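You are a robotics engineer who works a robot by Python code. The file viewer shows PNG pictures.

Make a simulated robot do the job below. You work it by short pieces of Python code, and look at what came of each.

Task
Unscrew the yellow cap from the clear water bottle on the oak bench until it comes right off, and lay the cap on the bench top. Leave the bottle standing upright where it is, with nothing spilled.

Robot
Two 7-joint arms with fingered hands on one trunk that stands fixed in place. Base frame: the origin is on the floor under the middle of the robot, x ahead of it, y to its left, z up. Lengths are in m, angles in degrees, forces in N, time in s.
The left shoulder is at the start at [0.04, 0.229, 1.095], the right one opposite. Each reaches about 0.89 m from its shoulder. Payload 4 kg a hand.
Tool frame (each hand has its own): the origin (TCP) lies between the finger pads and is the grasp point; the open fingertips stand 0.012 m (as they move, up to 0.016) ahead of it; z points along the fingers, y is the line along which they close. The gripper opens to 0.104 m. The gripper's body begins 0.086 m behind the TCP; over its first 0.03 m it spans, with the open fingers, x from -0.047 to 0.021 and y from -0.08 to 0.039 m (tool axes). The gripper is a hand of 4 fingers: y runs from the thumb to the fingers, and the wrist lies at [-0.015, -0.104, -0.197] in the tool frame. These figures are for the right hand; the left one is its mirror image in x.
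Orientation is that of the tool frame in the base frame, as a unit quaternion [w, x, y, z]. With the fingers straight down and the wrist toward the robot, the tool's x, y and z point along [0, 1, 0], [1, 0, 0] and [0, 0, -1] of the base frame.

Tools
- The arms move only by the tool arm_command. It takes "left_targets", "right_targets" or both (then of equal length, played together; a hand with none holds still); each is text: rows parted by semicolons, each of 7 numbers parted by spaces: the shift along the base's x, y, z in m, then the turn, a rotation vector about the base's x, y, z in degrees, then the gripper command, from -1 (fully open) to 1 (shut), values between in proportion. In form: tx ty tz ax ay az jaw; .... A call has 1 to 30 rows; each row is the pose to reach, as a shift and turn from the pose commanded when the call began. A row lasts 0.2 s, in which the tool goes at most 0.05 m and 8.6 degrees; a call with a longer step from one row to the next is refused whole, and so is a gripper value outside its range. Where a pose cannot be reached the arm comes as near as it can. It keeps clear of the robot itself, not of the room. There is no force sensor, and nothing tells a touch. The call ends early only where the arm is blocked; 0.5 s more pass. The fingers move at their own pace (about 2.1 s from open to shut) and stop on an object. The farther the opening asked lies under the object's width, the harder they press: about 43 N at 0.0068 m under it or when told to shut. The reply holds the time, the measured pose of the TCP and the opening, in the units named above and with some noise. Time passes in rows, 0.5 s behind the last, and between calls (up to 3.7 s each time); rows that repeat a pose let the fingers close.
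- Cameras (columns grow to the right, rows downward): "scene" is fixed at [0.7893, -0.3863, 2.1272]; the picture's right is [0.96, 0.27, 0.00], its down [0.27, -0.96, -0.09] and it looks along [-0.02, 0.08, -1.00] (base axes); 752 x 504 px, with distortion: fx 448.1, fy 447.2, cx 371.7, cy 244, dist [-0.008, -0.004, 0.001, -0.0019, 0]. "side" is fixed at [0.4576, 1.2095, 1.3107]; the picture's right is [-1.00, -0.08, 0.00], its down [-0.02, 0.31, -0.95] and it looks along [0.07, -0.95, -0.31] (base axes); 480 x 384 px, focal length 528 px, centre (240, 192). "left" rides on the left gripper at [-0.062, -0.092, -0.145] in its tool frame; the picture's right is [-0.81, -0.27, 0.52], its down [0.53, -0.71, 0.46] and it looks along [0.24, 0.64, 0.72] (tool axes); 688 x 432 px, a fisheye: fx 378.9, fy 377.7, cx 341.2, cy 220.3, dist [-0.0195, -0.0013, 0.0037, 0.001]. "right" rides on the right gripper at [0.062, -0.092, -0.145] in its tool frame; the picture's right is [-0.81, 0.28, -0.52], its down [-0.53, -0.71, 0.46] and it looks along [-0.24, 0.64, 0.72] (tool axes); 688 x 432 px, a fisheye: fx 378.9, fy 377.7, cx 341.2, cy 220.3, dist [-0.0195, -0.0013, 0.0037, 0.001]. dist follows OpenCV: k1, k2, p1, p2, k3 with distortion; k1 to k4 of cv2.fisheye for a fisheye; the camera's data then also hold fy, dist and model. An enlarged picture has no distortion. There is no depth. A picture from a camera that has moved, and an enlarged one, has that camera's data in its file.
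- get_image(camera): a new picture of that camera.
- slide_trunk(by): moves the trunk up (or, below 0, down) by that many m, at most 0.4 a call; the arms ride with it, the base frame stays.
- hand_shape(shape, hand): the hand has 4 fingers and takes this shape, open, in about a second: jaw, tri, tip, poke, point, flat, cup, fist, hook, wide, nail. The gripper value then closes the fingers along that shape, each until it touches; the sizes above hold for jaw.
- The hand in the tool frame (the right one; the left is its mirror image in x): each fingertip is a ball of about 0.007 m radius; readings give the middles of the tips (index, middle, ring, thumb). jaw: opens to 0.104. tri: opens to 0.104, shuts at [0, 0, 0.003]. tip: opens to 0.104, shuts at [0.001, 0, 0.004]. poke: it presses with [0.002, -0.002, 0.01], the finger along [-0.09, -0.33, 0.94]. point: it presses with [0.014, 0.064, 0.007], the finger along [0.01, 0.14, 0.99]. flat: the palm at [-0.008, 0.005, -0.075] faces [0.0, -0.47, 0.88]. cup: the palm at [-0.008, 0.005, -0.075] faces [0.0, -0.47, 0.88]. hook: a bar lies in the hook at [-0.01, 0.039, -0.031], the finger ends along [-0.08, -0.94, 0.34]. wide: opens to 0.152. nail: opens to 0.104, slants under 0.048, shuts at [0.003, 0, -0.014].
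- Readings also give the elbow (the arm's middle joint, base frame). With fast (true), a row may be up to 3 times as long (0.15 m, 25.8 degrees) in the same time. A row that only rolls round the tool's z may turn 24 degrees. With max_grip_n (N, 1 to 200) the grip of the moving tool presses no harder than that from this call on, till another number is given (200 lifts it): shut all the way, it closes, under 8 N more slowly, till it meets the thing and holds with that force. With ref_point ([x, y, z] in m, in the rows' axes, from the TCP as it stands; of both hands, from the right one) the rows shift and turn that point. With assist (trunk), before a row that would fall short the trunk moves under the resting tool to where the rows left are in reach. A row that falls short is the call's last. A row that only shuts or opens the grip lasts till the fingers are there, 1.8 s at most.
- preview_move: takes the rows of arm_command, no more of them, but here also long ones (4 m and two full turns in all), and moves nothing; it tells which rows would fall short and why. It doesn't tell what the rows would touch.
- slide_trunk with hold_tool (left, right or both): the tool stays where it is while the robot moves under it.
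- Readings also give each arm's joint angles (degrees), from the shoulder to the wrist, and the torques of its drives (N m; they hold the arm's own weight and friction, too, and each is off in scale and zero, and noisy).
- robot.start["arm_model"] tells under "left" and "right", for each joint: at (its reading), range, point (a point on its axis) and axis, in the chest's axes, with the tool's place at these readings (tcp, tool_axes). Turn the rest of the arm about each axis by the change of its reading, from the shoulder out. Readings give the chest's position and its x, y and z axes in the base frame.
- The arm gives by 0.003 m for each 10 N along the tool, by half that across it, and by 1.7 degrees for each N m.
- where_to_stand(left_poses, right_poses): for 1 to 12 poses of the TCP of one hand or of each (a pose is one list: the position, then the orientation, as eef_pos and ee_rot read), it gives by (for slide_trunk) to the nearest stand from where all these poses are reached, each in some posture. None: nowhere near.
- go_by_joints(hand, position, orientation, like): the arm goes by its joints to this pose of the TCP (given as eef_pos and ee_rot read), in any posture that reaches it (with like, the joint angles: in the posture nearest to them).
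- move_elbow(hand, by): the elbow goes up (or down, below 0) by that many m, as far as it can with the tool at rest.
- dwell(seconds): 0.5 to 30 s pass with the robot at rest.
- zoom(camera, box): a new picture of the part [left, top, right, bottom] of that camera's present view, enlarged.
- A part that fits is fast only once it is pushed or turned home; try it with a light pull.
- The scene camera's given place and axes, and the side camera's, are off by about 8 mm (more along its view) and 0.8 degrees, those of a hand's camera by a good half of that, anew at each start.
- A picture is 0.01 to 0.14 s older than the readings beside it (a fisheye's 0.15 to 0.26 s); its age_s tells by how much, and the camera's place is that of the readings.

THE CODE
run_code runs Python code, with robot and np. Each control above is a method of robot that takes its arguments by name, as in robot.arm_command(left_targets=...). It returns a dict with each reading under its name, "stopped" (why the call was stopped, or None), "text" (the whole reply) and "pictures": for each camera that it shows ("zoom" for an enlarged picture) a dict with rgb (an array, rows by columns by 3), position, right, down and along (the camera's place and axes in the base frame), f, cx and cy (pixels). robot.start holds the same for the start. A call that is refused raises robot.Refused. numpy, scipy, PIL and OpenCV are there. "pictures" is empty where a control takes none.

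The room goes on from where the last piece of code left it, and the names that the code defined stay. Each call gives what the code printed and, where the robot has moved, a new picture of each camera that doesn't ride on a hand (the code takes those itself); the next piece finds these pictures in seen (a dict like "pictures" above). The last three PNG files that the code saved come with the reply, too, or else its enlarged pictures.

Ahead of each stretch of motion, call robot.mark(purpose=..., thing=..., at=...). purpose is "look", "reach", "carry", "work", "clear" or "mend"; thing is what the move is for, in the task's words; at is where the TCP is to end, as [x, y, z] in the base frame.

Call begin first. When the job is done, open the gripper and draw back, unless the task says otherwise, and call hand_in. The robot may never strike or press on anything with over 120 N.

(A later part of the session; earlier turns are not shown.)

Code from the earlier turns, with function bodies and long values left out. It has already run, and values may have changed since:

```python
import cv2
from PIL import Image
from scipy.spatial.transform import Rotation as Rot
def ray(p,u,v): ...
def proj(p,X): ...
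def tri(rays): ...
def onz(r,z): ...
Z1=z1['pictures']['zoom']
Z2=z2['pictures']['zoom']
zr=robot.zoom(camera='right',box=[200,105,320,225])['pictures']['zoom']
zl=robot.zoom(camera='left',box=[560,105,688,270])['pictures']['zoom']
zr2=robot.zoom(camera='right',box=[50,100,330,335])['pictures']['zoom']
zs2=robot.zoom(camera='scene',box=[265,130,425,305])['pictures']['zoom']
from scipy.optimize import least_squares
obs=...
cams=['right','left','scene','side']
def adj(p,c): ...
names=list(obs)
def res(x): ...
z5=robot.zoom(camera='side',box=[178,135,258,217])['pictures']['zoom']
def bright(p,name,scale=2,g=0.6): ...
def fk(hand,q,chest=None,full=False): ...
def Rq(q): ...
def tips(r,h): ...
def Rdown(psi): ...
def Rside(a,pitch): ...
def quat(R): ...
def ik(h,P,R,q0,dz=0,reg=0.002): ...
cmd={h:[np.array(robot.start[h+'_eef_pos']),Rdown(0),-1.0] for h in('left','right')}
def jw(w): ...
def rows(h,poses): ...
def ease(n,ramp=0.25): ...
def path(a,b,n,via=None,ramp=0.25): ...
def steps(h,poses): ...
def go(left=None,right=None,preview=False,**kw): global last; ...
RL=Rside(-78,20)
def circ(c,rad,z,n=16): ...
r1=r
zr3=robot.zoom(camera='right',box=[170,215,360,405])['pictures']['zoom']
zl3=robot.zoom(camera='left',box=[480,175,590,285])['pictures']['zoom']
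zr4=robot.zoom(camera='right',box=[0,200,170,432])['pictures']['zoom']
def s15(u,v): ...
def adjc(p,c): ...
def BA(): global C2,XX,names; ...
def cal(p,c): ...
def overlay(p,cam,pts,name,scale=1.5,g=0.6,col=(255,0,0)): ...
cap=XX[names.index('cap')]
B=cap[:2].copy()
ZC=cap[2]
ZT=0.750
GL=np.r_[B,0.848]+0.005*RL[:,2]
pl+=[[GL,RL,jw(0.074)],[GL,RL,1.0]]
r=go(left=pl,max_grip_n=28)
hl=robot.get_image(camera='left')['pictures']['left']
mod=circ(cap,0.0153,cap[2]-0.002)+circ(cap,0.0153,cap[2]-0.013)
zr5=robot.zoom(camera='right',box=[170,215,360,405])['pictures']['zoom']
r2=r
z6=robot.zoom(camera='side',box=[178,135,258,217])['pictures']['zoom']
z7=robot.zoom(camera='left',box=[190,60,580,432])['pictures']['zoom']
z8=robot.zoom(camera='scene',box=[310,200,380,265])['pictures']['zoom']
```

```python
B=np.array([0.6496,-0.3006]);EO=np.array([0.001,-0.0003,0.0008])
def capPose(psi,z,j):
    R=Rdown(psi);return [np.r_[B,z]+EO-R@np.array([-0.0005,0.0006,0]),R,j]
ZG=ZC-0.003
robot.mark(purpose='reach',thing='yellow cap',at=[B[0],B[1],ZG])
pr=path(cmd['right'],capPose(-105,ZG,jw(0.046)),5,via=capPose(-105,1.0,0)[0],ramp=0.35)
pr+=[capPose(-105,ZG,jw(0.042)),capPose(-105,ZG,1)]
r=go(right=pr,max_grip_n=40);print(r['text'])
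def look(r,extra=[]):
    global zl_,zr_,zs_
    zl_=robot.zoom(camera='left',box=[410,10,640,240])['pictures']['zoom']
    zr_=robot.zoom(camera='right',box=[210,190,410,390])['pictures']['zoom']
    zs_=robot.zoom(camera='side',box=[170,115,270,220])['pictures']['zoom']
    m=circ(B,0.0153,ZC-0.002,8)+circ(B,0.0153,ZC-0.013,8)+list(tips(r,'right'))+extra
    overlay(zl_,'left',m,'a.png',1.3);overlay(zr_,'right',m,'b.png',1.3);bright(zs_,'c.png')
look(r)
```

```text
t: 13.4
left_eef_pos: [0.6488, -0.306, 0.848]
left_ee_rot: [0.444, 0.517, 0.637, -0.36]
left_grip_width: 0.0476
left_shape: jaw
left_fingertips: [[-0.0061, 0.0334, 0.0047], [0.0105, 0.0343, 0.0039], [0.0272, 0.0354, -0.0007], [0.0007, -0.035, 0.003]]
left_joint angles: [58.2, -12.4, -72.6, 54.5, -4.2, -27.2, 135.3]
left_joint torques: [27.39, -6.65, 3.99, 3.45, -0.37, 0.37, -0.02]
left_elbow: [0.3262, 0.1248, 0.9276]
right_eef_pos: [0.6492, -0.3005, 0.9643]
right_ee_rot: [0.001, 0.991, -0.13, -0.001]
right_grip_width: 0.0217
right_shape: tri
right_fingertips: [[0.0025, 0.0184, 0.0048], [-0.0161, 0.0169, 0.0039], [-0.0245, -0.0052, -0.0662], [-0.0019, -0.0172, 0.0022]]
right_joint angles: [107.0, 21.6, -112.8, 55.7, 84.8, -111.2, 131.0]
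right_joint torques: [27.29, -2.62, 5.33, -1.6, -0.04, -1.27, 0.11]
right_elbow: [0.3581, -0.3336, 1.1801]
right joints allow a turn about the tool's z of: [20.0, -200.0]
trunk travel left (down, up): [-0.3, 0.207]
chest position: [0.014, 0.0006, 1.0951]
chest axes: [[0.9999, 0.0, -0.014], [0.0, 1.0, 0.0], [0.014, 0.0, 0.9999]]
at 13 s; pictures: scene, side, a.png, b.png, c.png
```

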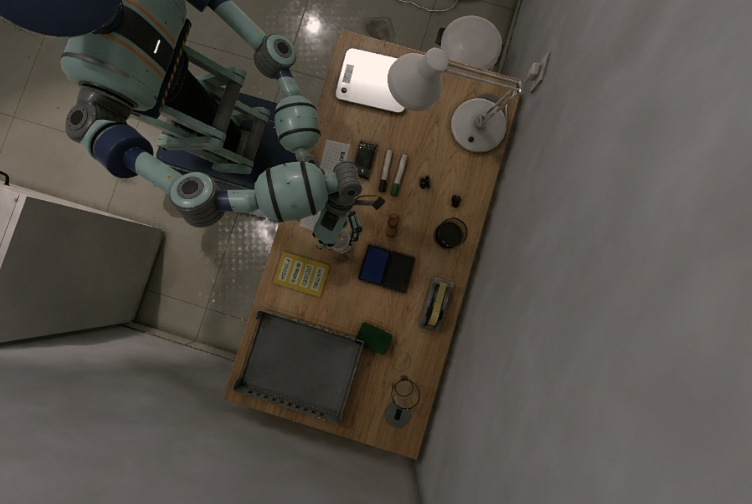

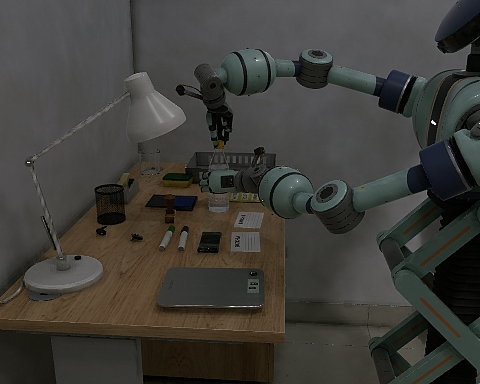

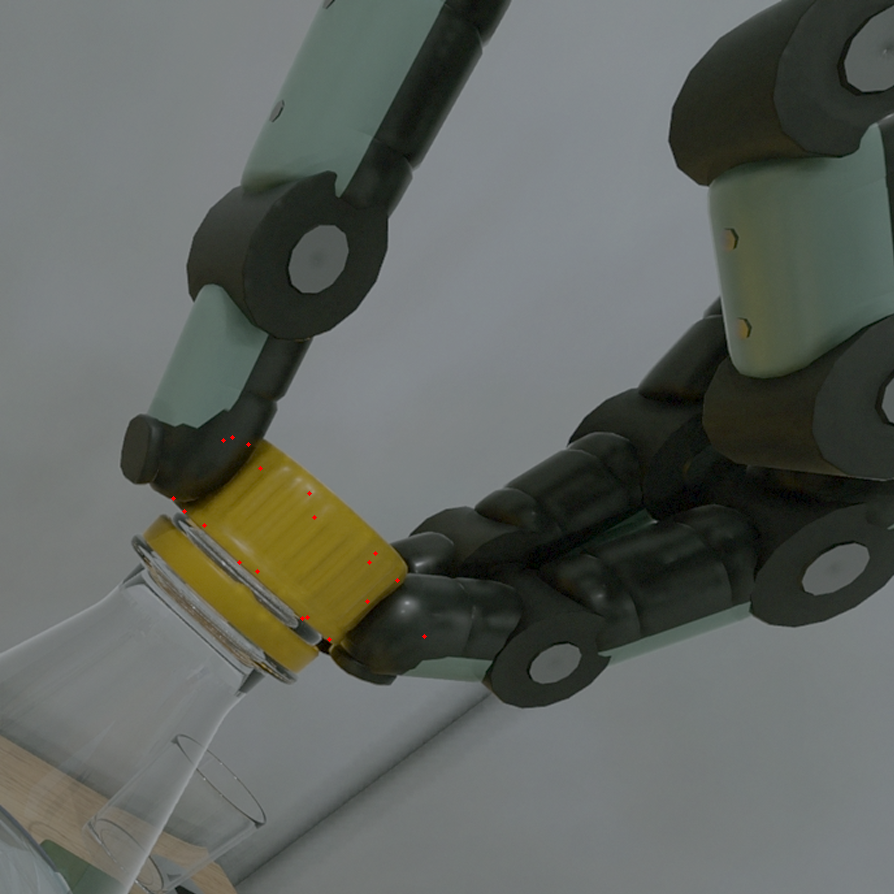

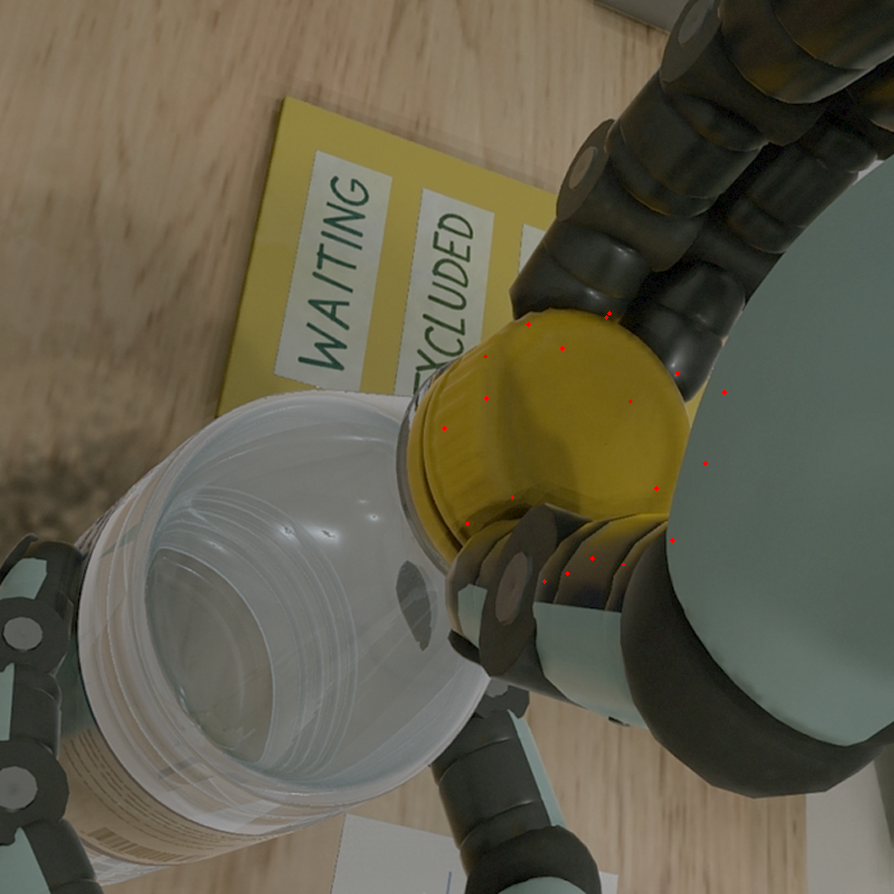

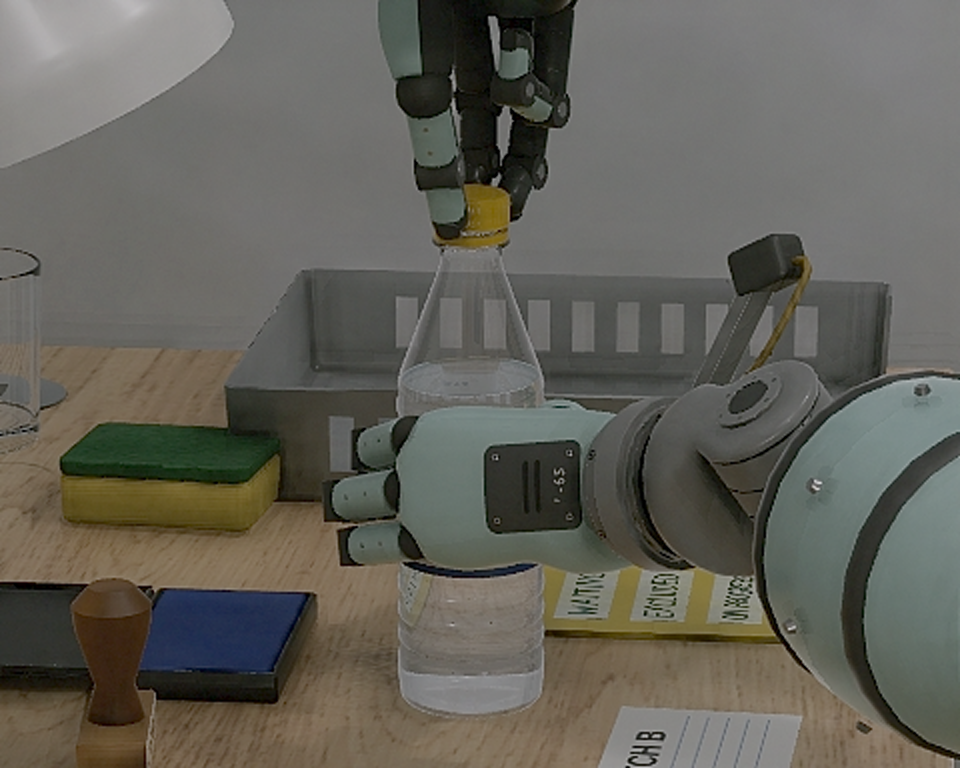

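```python
zl_0=zl_;zs_0=zs_
zb0=robot.zoom(camera='left',box=[270,170,480,380])['pictures']['zoom']
PITCH=0.0027
def turn(p0,p1,z0,n,j=1,rise=PITCH,ramp=0.2):
    return [capPose(p0+(p1-p0)*s,z0+rise*(p1-p0)*s/360,j) for s in ease(n,ramp)]
robot.mark(purpose='work',thing='yellow cap',at=[B[0],B[1],ZG])
pr=turn(-105,-60,ZG,7);print(steps('right',pr))
r=go(right=pr);print(r['text'])
look(r)
zb1=robot.zoom(camera='left',box=[270,170,480,380])['pictures']['zoom']
bright({'rgb':np.concatenate([zb0['rgb'],zb1['rgb']],1)},'c.png',1)
```

```text
[np.float64(0.00012244910602000523), np.float64(7.875000000000014)]
t: 15.3
left_eef_pos: [0.65, -0.3065, 0.8468]
left_ee_rot: [0.445, 0.513, 0.642, -0.357]
left_grip_width: 0.0446
left_shape: jaw
left_fingertips: [[-0.0047, 0.0304, 0.0033], [0.0097, 0.0322, 0.0039], [0.0283, 0.0322, 0.0004], [-0.0029, -0.033, 0.0032]]
left_joint angles: [58.3, -12.8, -72.4, 54.4, -4.2, -28.2, 135.5]
left_joint torques: [26.86, -7.36, 3.28, 3.16, -0.47, 0.62, -0.15]
left_elbow: [0.3236, 0.1251, 0.9281]
right_eef_pos: [0.6492, -0.2984, 0.964]
right_ee_rot: [0.0, 0.967, 0.256, -0.003]
right_grip_width: 0.0176
right_shape: tri
right_fingertips: [[0.0104, 0.0212, 0.0047], [-0.0086, 0.0143, 0.0024], [-0.0255, -0.0043, -0.0653], [0.0098, -0.0167, 0.002]]
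right_joint angles: [113.8, 35.1, -115.1, 83.0, 74.2, -91.0, 105.1]
right_joint torques: [25.17, -2.35, 7.41, -3.63, -0.87, -0.28, -0.08]
right_elbow: [0.3159, -0.4048, 1.1983]
right joints allow a turn about the tool's z of: [60.0, -150.0]
trunk travel left (down, up): [-0.3, 0.207]
chest position: [0.0146, -0.0003, 1.0933]
chest axes: [[0.9999, 0.0, -0.0141], [0.0, 1.0, 0.0001], [0.0141, -0.0001, 0.9999]]
at 15 s; pictures: scene, side, a.png, b.png, c.png
```

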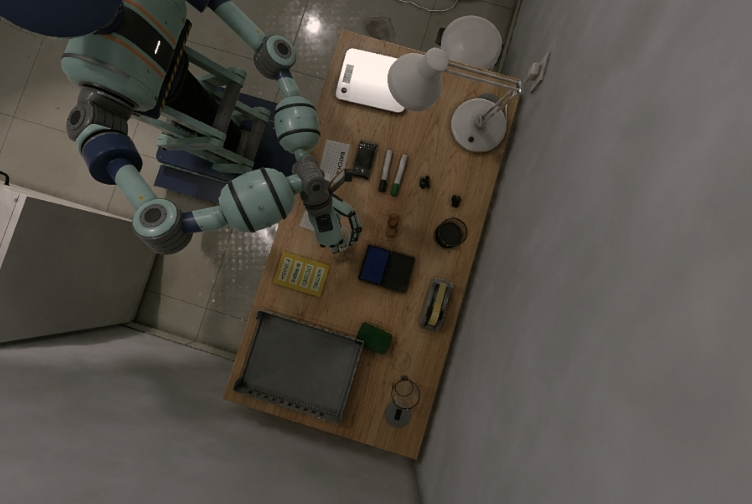

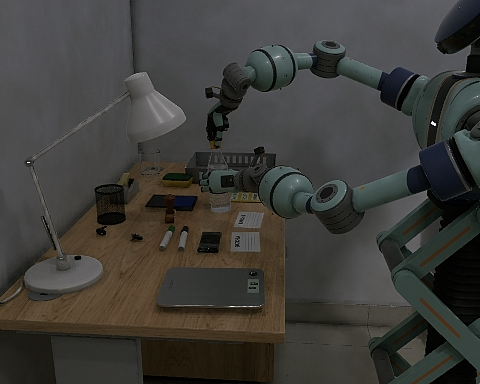

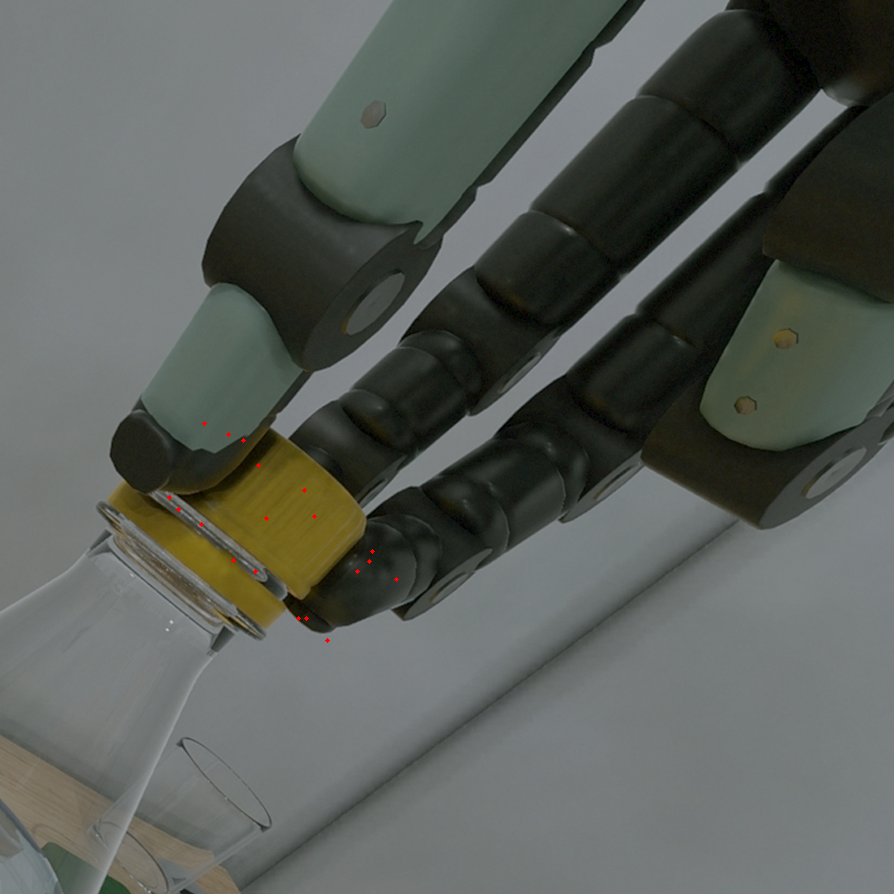

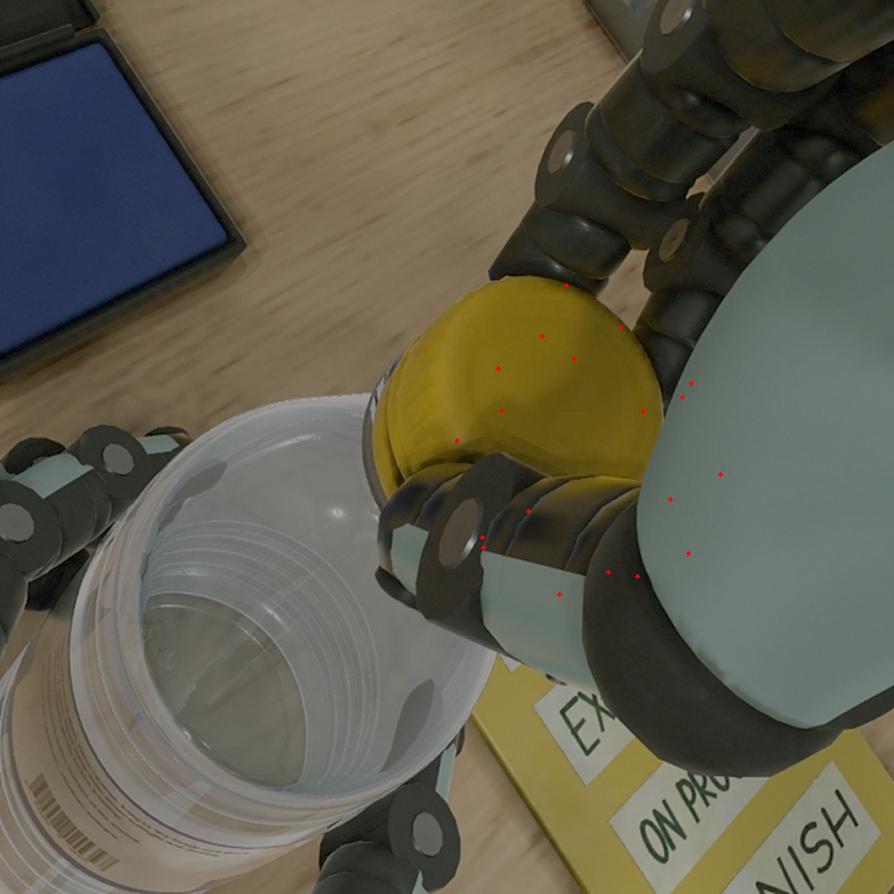

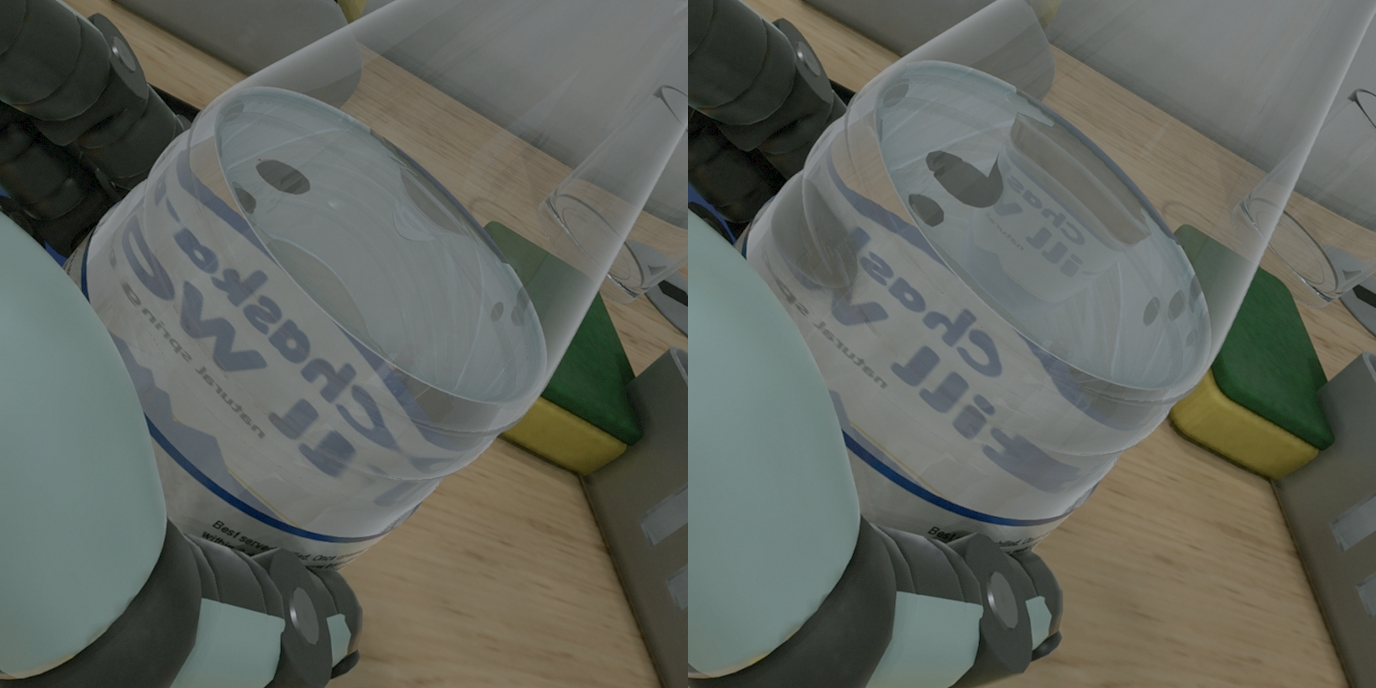

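```python
r3=r
z9=robot.zoom(camera='side',box=[178,135,258,217])['pictures']['zoom'];bright(z9,'a.png')
zr6=robot.zoom(camera='right',box=[150,230,350,432])['pictures']['zoom'];bright(zr6,'b.png',1.5)
z10=robot.zoom(camera='left',box=[190,60,580,432])['pictures']['zoom'];bright(z10,'c.png',1.5)
```

```text
at 15 s; pictures: a.png, b.png, c.png
```

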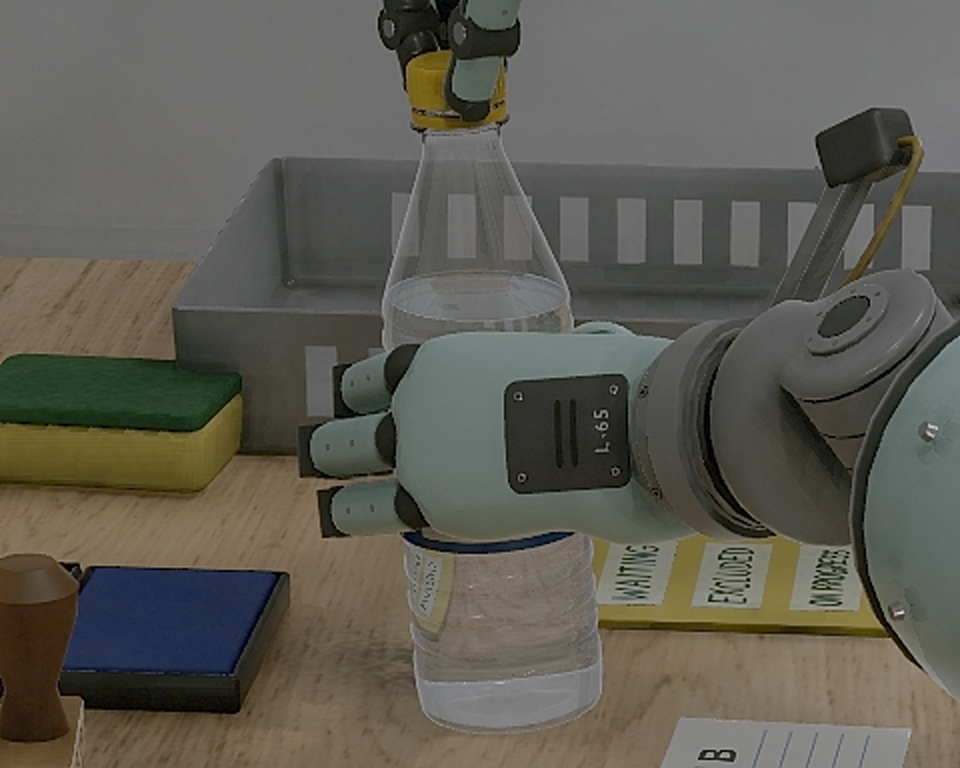

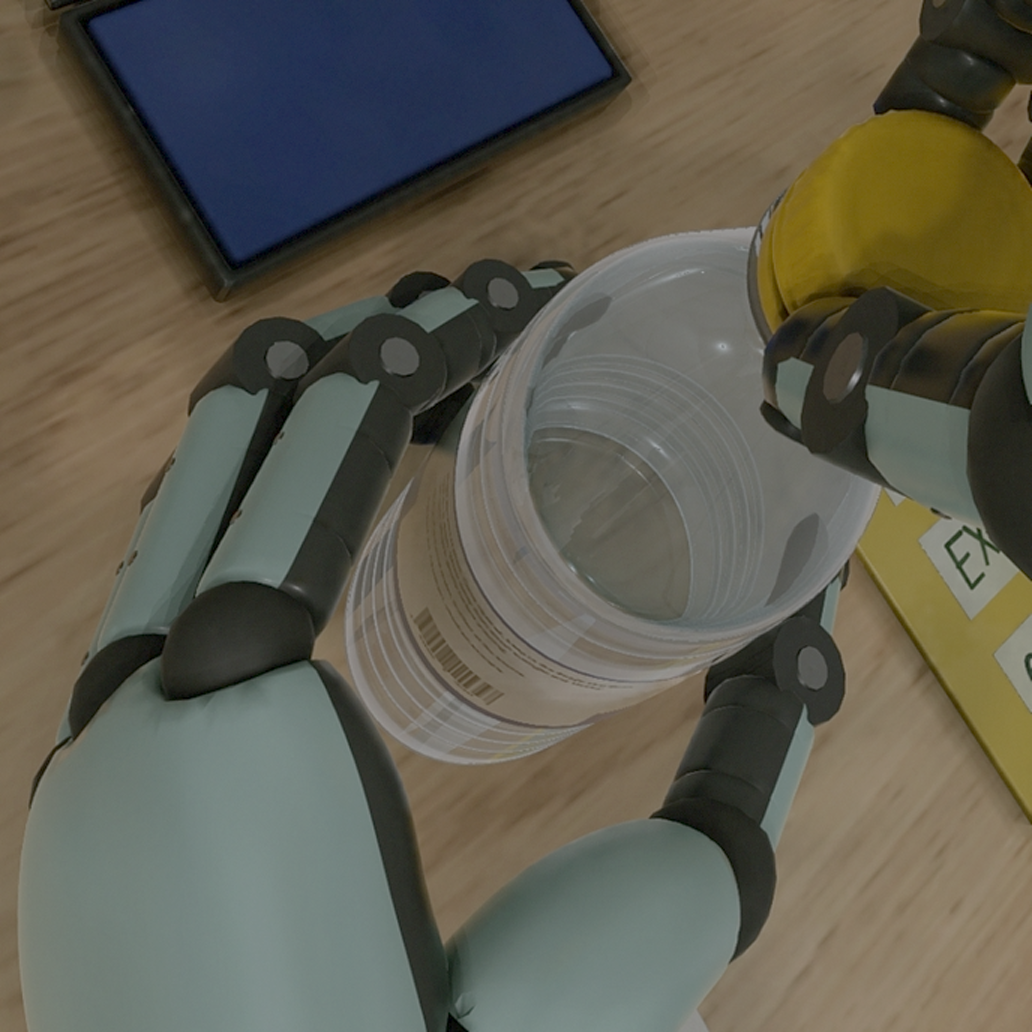

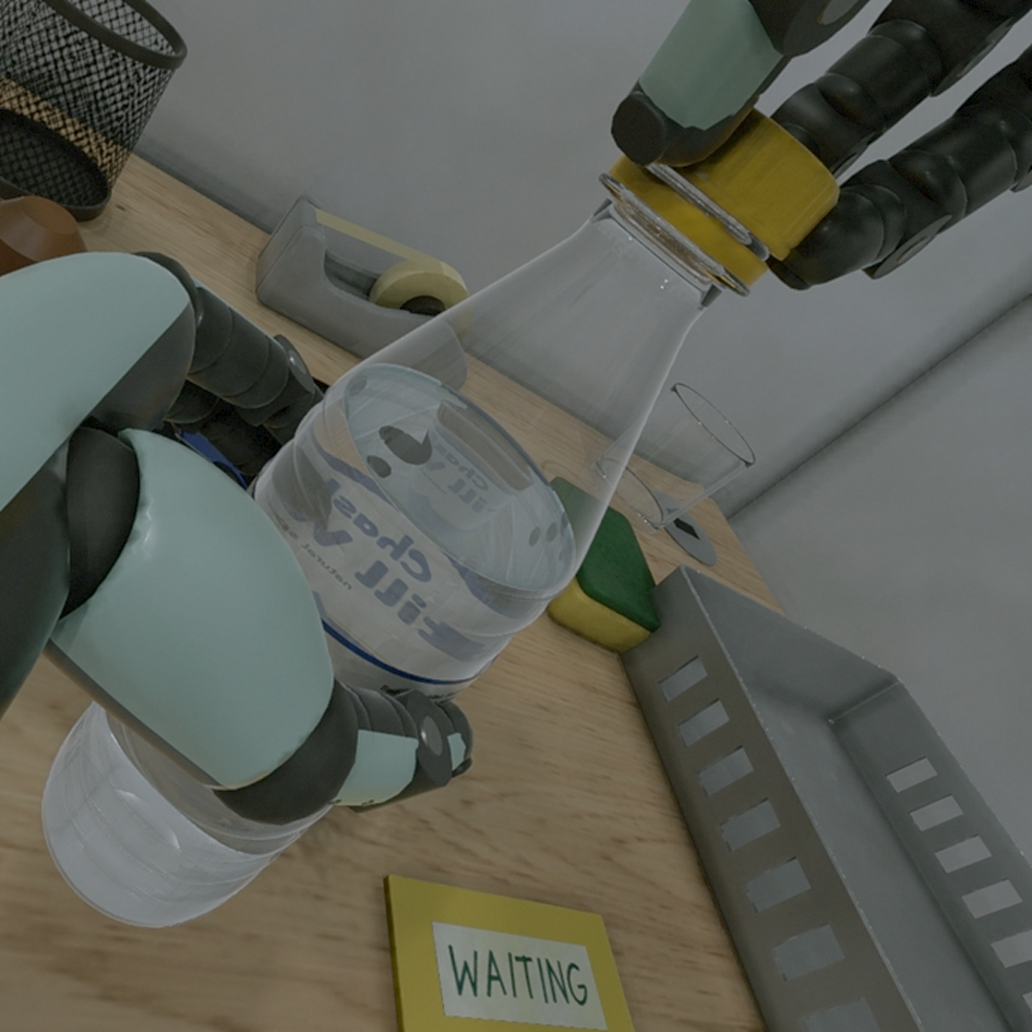

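```python
def sc(u,v,k): return ((u+.5)/k-.5,(v+.5)/k-.5)
f0=tri([ray(cal(z7,'left'),*sc(705,270,1.5)),ray(cal(z6,'side'),*sc(481,123,2))]);print('flange before',f0)
f1=tri([ray(cal(z10,'left'),*sc(675,235,1.5)),ray(cal(z9,'side'),*sc(460.5,125.5,2))]);print('flange now',f1)
def fitbottom(items,z=0.760,rad=0.0305):
    def f(c):
        r=[]
        for p,uvs in items:
            P=proj(p,np.array(circ(c,rad,z,360)))
            for uv in uvs: r.append(np.min(np.linalg.norm(P-uv,axis=1))/p['f']*1000)
        return r
    s=least_squares(f,B-[0.003,-0.003],diff_step=1e-3);return s.x,s.fun
b0=fitbottom([(cal(z7,'left'),[sc(*x,1.5) for x in[(62,780),(80,840),(120,880),(165,893)]]),(cal(zr5,'right'),[sc(225,923,1.5)]),(cal(z6,'side'),[sc(393,690,2),sc(578,690,2)])]);print(b0)
b1=fitbottom([(cal(z10,'left'),[sc(*x,1.5) for x in[(42,810),(60,872),(100,912),(148,926)]]),(cal(zr6,'right'),[sc(*x,1.5) for x in[(346,620),(365,690),(410,745),(470,764)]]),(cal(z9,'side'),[sc(416,690,2),sc(602,685,2)])]);print(b1)
def azim(p,uv,top,bot,rad=0.0315):
    o,d=ray(p,*uv);a=(top-bot)/np.linalg.norm(top-bot)
    op=(o-bot)-a*((o-bot)@a);dp=d-a*(d@a)
    A=dp@dp;Bq=2*op@dp;Cq=op@op-rad**2;t=(-Bq-np.sqrt(max(0,Bq*Bq-4*A*Cq)))/2/A
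    v=op+t*dp;return np.degrees(np.arctan2(v[1],v[0])),(o+t*d-bot)@a
top0=np.r_[cap[:2],0.946];bot0=np.r_[cap[:2],0.76]
print([azim(cal(z5,'side'),sc(*x,2),top0,bot0) for x in[(433,510),(495,513)]])
print([azim(cal(zr3,'right'),sc(*x,1.5),top0,bot0) for x in[(245,876),(328,906)]])
print([azim(cal(zr6,'right'),sc(*x,1.5),f1[0],np.r_[b1[0],0.76]) for x in[(420,614),(497,698)]])
ax=f1[0]-np.r_[b1[0],0.76];print(ax,np.degrees(np.arccos(ax[2]/np.linalg.norm(ax))))
```

```text
flange before (array([ 0.6503, -0.3035,  0.945 ]), [np.float64(0.0002996071513113597), np.float64(0.0002996071513113623)])
flange now (array([ 0.656 , -0.2977,  0.9457]), [np.float64(0.0005639267188308553), np.float64(0.0005639267188307716)])
(array([ 0.6472, -0.2994]), array([0.7099, 1.9763, 1.3117, 1.9464, 2.3255, 2.3649, 0.2163]))
(array([ 0.6398, -0.2961]), array([ 3.0283,  4.5943,  3.6085,  0.9899,  5.0678,  2.6176,  6.2708, 10.2225,  1.7248,  1.3043]))
[(np.float64(63.08161293403667), np.float64(0.06558792748926012)), (np.float64(100.86257226031609), np.float64(0.06607913079560279))]
[(np.float64(66.43920834238762), np.float64(0.058113972820425186)), (np.float64(96.66215919799762), np.float64(0.053696633410446615))]
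[(np.float64(75.8620514714694), np.float64(0.062261714006344504)), (np.float64(111.02229475799001), np.float64(0.06870285893261845))]
[ 0.0163 -0.0016  0.1857] 5.030530872101162
at 15 s; pictures: none, as the robot has not moved
```

```python
zg=robot.zoom(camera='left',box=[440,55,550,165])['pictures']['zoom']
zt=robot.zoom(camera='right',box=[285,245,365,325])['pictures']['zoom']
def enh(im,k=1.5):
    g=im.astype(np.float32).mean(2);b=cv2.GaussianBlur(g,(0,0),12);d=(cv2.GaussianBlur(g,(0,0),1)-b)/(b+5)
    return np.clip(128+d*1800,0,255).astype(np.uint8)
bright(zg,'a.png',1.5)
a=cv2.resize(zl_0['rgb'][280:560,80:360],(1032,1032),interpolation=cv2.INTER_CUBIC);bright({'rgb':a},'b.png',1)
c0=cv2.resize(zr3['rgb'][240:460,330:550],(688,688),interpolation=cv2.INTER_CUBIC)
Image.fromarray(np.concatenate([enh(c0),enh(zt['rgb'])],1)).save('c.png')
print(np.degrees((Rq(r3['left_ee_rot'])*Rq(r2['left_ee_rot']).inv()).as_rotvec()))
```

```text
[0.1725 0.0767 0.6495]
at 15 s; pictures: a.png, b.png, c.png
```

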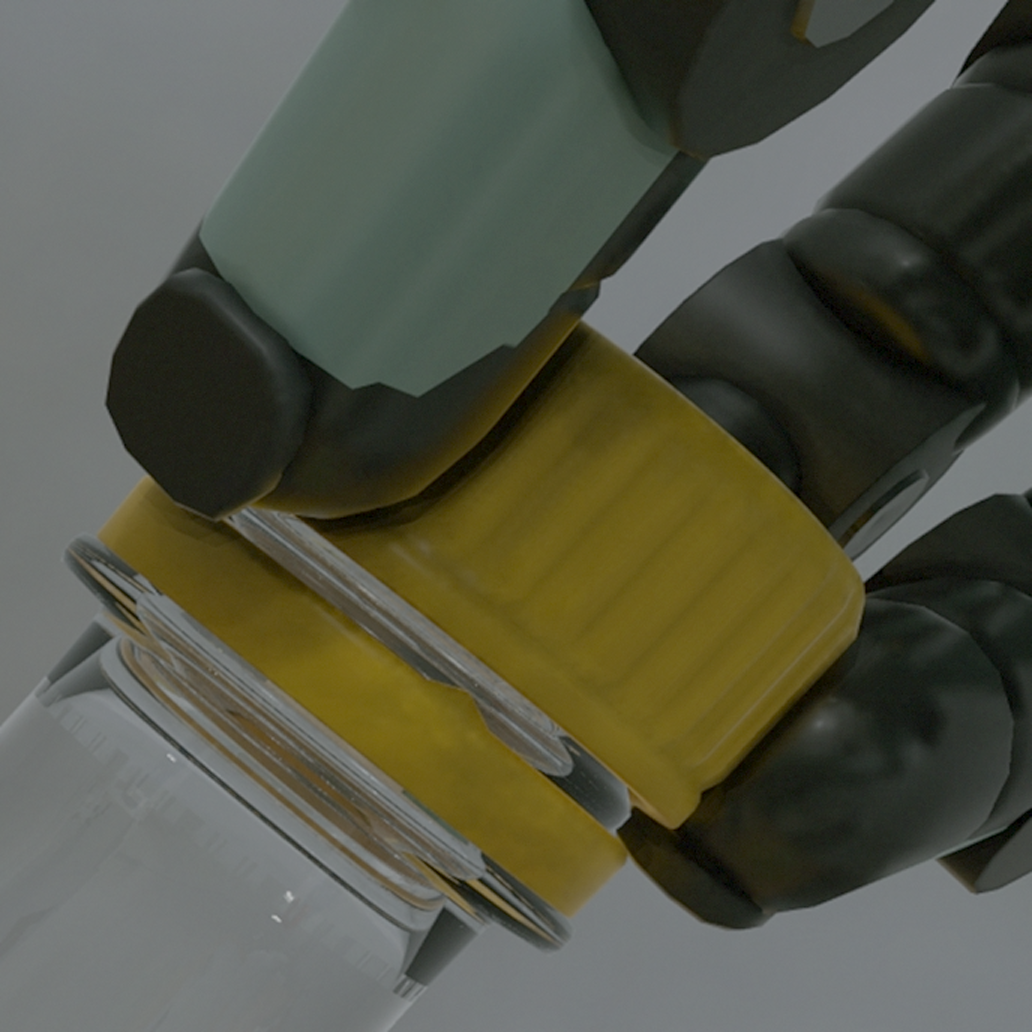

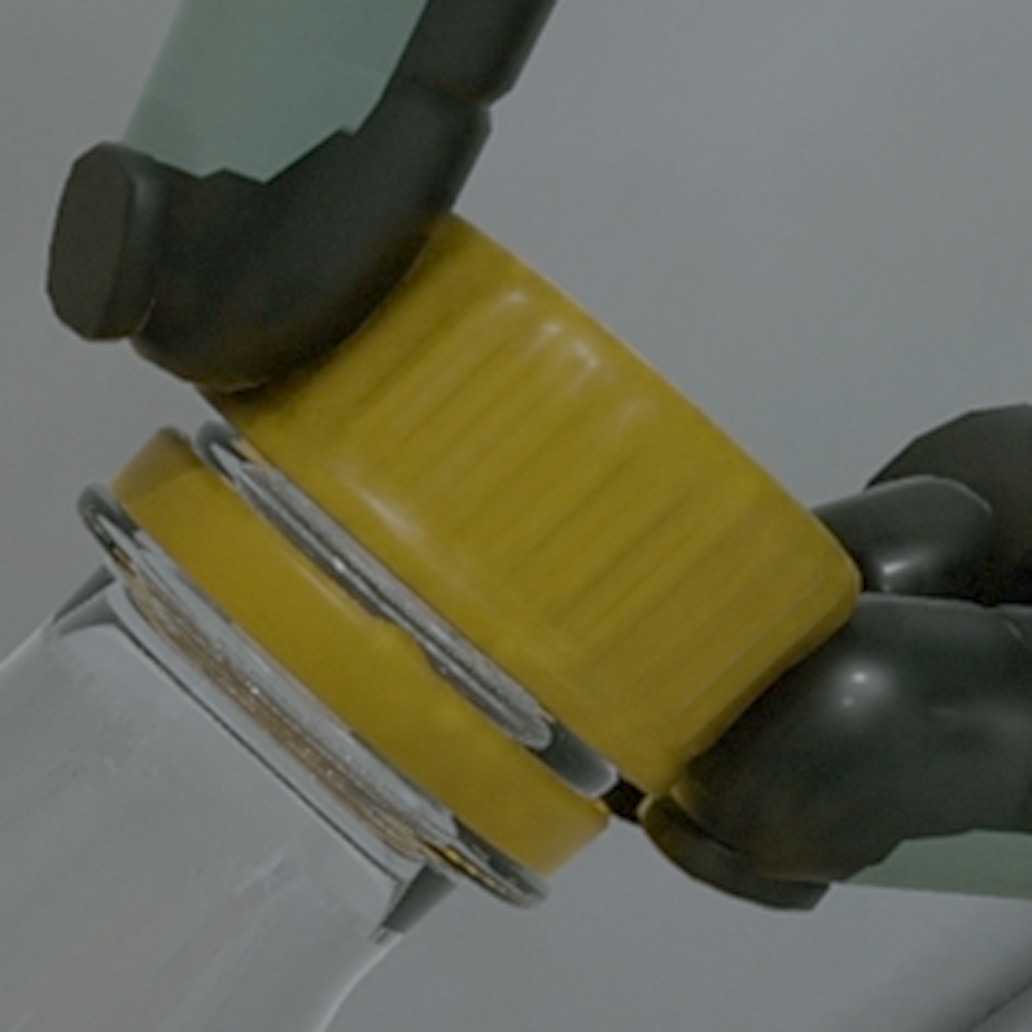

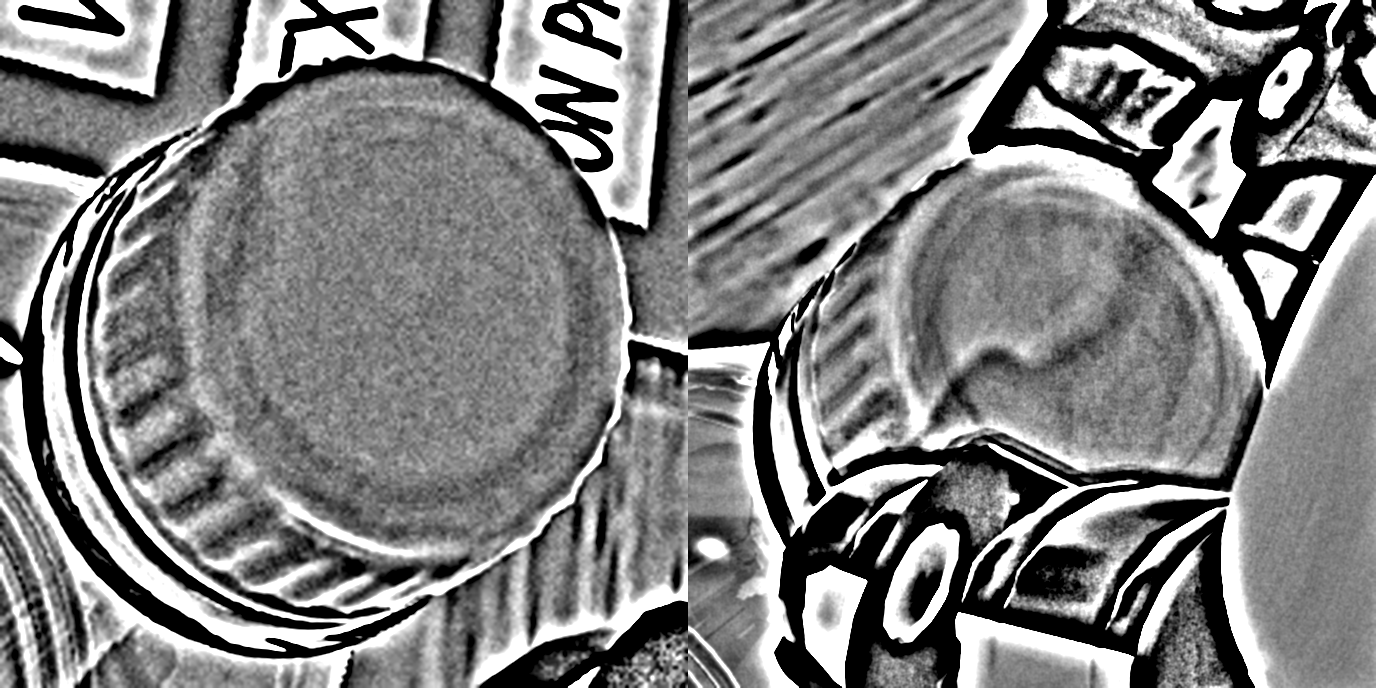

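```python
def cP(psi,xy,z,off,j=1):
    R=Rdown(psi);return [np.r_[xy,z]+EO-R@np.r_[off,0],R,j]
def turn2(p0,p1,xy1,z1,off,n,j=1,ramp=0.2):
    P,R,_=cmd['right'];c0=P-EO+R@np.r_[off,0];c1=np.r_[xy1,z1];out=[]
    for s in ease(n,ramp):
        c=c0+(c1-c0)*s;out.append(cP(p0+(p1-p0)*s,c[:2],c[2],off,j))
    return out
B=np.array([0.6485,-0.298])
pr=turn2(-60,-10,B,ZG+0.0005,[0.007,0.0007],8);print(steps('right',pr))
r=go(right=pr);print(r['text'])
def look2(r):
    global zl_,zr_,zs_
    zl_=robot.zoom(camera='left',box=[430,45,590,205])['pictures']['zoom']
    zr_=robot.zoom(camera='right',box=[170,215,387,432])['pictures']['zoom']
    zs_=robot.zoom(camera='side',box=[178,135,258,217])['pictures']['zoom']
    bright(zl_,'a.png',1.5);bright(zr_,'b.png',1.5);bright(zs_,'c.png')
    print('left twist',np.degrees((Rq(r['left_ee_rot'])*Rq(r2['left_ee_rot']).inv()).as_rotvec()),'right lag',np.degrees((Rq(r['right_ee_rot'])*Rot.from_matrix(cmd['right'][1]).inv()).as_rotvec()),np.array(r['right_eef_pos'])-cmd['right'][0])
look2(r)
```

```text
[np.float64(0.0011281744843753276), np.float64(7.692307692307706)]
t: 17.4
left_eef_pos: [0.651, -0.3055, 0.8467]
left_ee_rot: [0.449, 0.508, 0.642, -0.357]
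left_grip_width: 0.0329
left_shape: jaw
left_fingertips: [[-0.0064, 0.0225, 0.0013], [0.0105, 0.0178, 0.0017], [0.0272, 0.0252, -0.0003], [0.0033, -0.018, 0.0002]]
left_joint angles: [57.4, -13.1, -71.6, 53.8, -6.3, -27.8, 136.3]
left_joint torques: [29.06, -7.84, 3.8, 5.67, -0.64, 1.4, -0.08]
left_elbow: [0.3248, 0.1229, 0.9287]
right_eef_pos: [0.6449, -0.3047, 0.9635]
right_ee_rot: [-0.001, 0.771, 0.637, -0.003]
right_grip_width: 0.0176
right_shape: tri
right_fingertips: [[0.0104, 0.0212, 0.0047], [-0.0092, 0.0153, 0.0031], [-0.0255, -0.0043, -0.0653], [0.0104, -0.0157, 0.0017]]
right_joint angles: [113.3, 50.9, -111.0, 93.8, 72.8, -64.4, 58.9]
right_joint torques: [22.29, -4.52, 8.26, -2.04, -0.86, 1.14, -0.3]
right_elbow: [0.2633, -0.4763, 1.1801]
right joints allow a turn about the tool's z of: [110.0, -100.0]
trunk travel left (down, up): [-0.3, 0.207]
chest position: [0.0154, -0.0011, 1.0964]
chest axes: [[0.9999, 0.0, -0.0142], [0.0, 1.0, 0.0002], [0.0142, -0.0002, 0.9999]]
left twist [-0.3185 -0.0094  1.1807] right lag [-0.1332  0.337  -0.873 ] [-0.0027  0.0004 -0.0004]
at 17 s; pictures: scene, side, a.png, b.png, c.png
```

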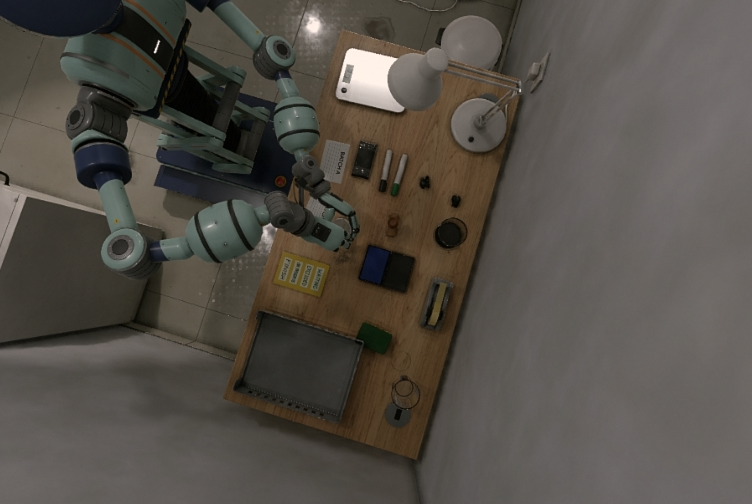

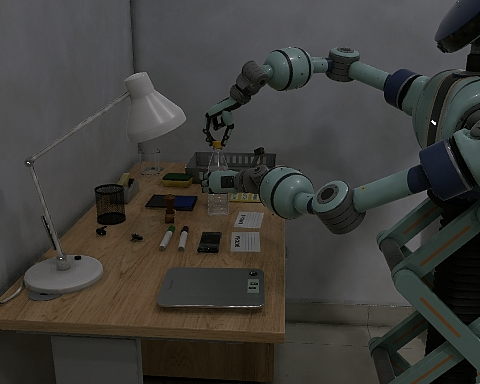

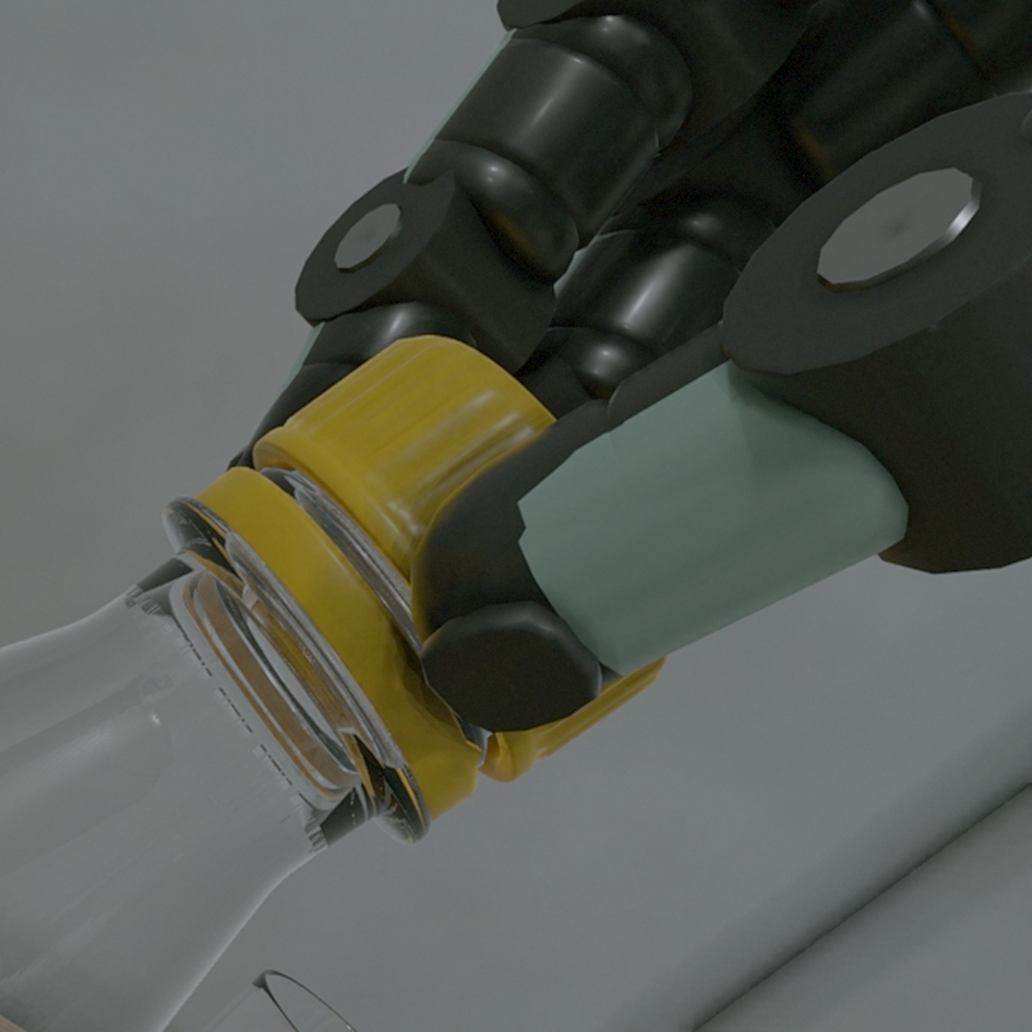

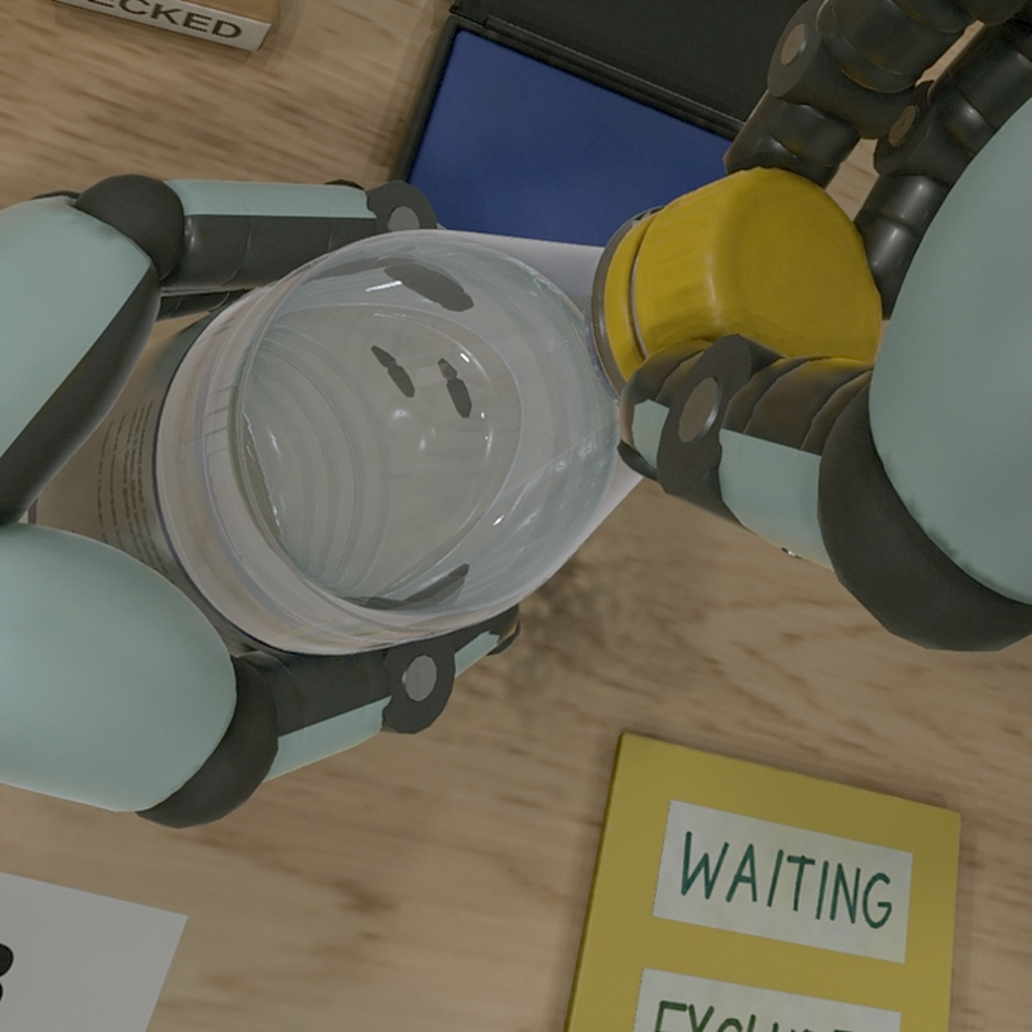

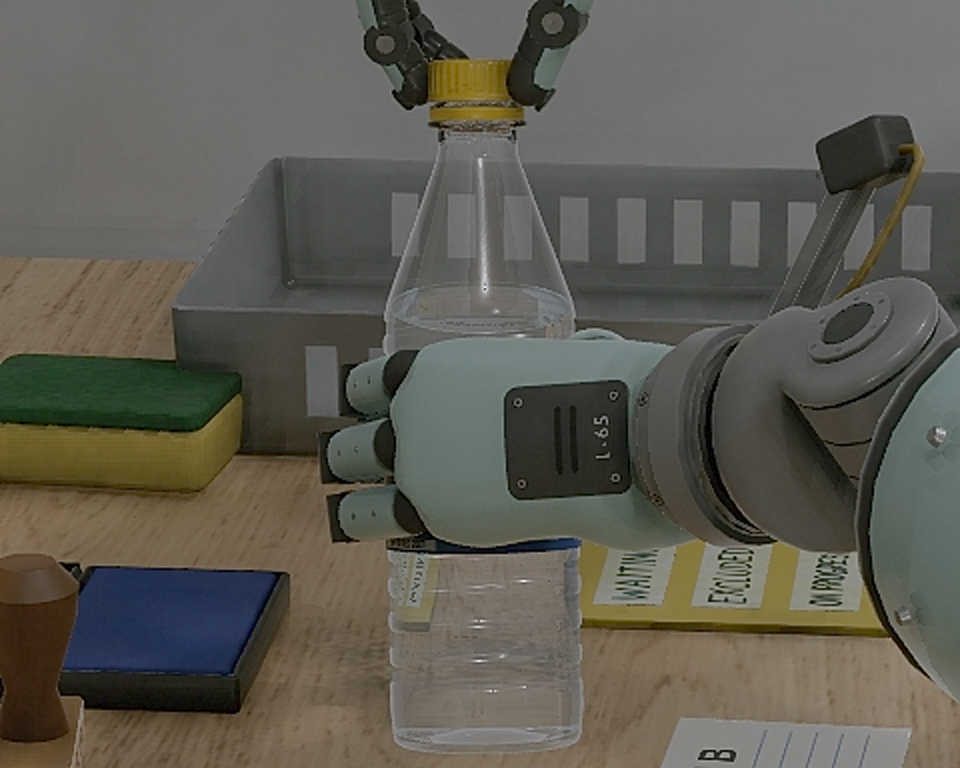

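```python
r4=r
z11=robot.zoom(camera='left',box=[150,60,590,432])['pictures']['zoom'];bright(z11,'a.png',1.5)
z12=robot.zoom(camera='scene',box=[305,195,375,265])['pictures']['zoom'];bright(z12,'b.png',1.5)
z13=robot.get_image(camera='right')['pictures']['right'];bright(z13,'c.png',1.5)
f2=tri([ray(cal(zl_,'left'),*sc(297,670,1.5)),ray(cal(zs_,'side'),*sc(477,124,2))]);print('flange now',f2)
```

```text
flange now (array([ 0.6506, -0.2965,  0.9465]), [np.float64(0.00046922880846597415), np.float64(0.00046922880846607856)])
at 17 s; pictures: a.png, b.png, c.png
```

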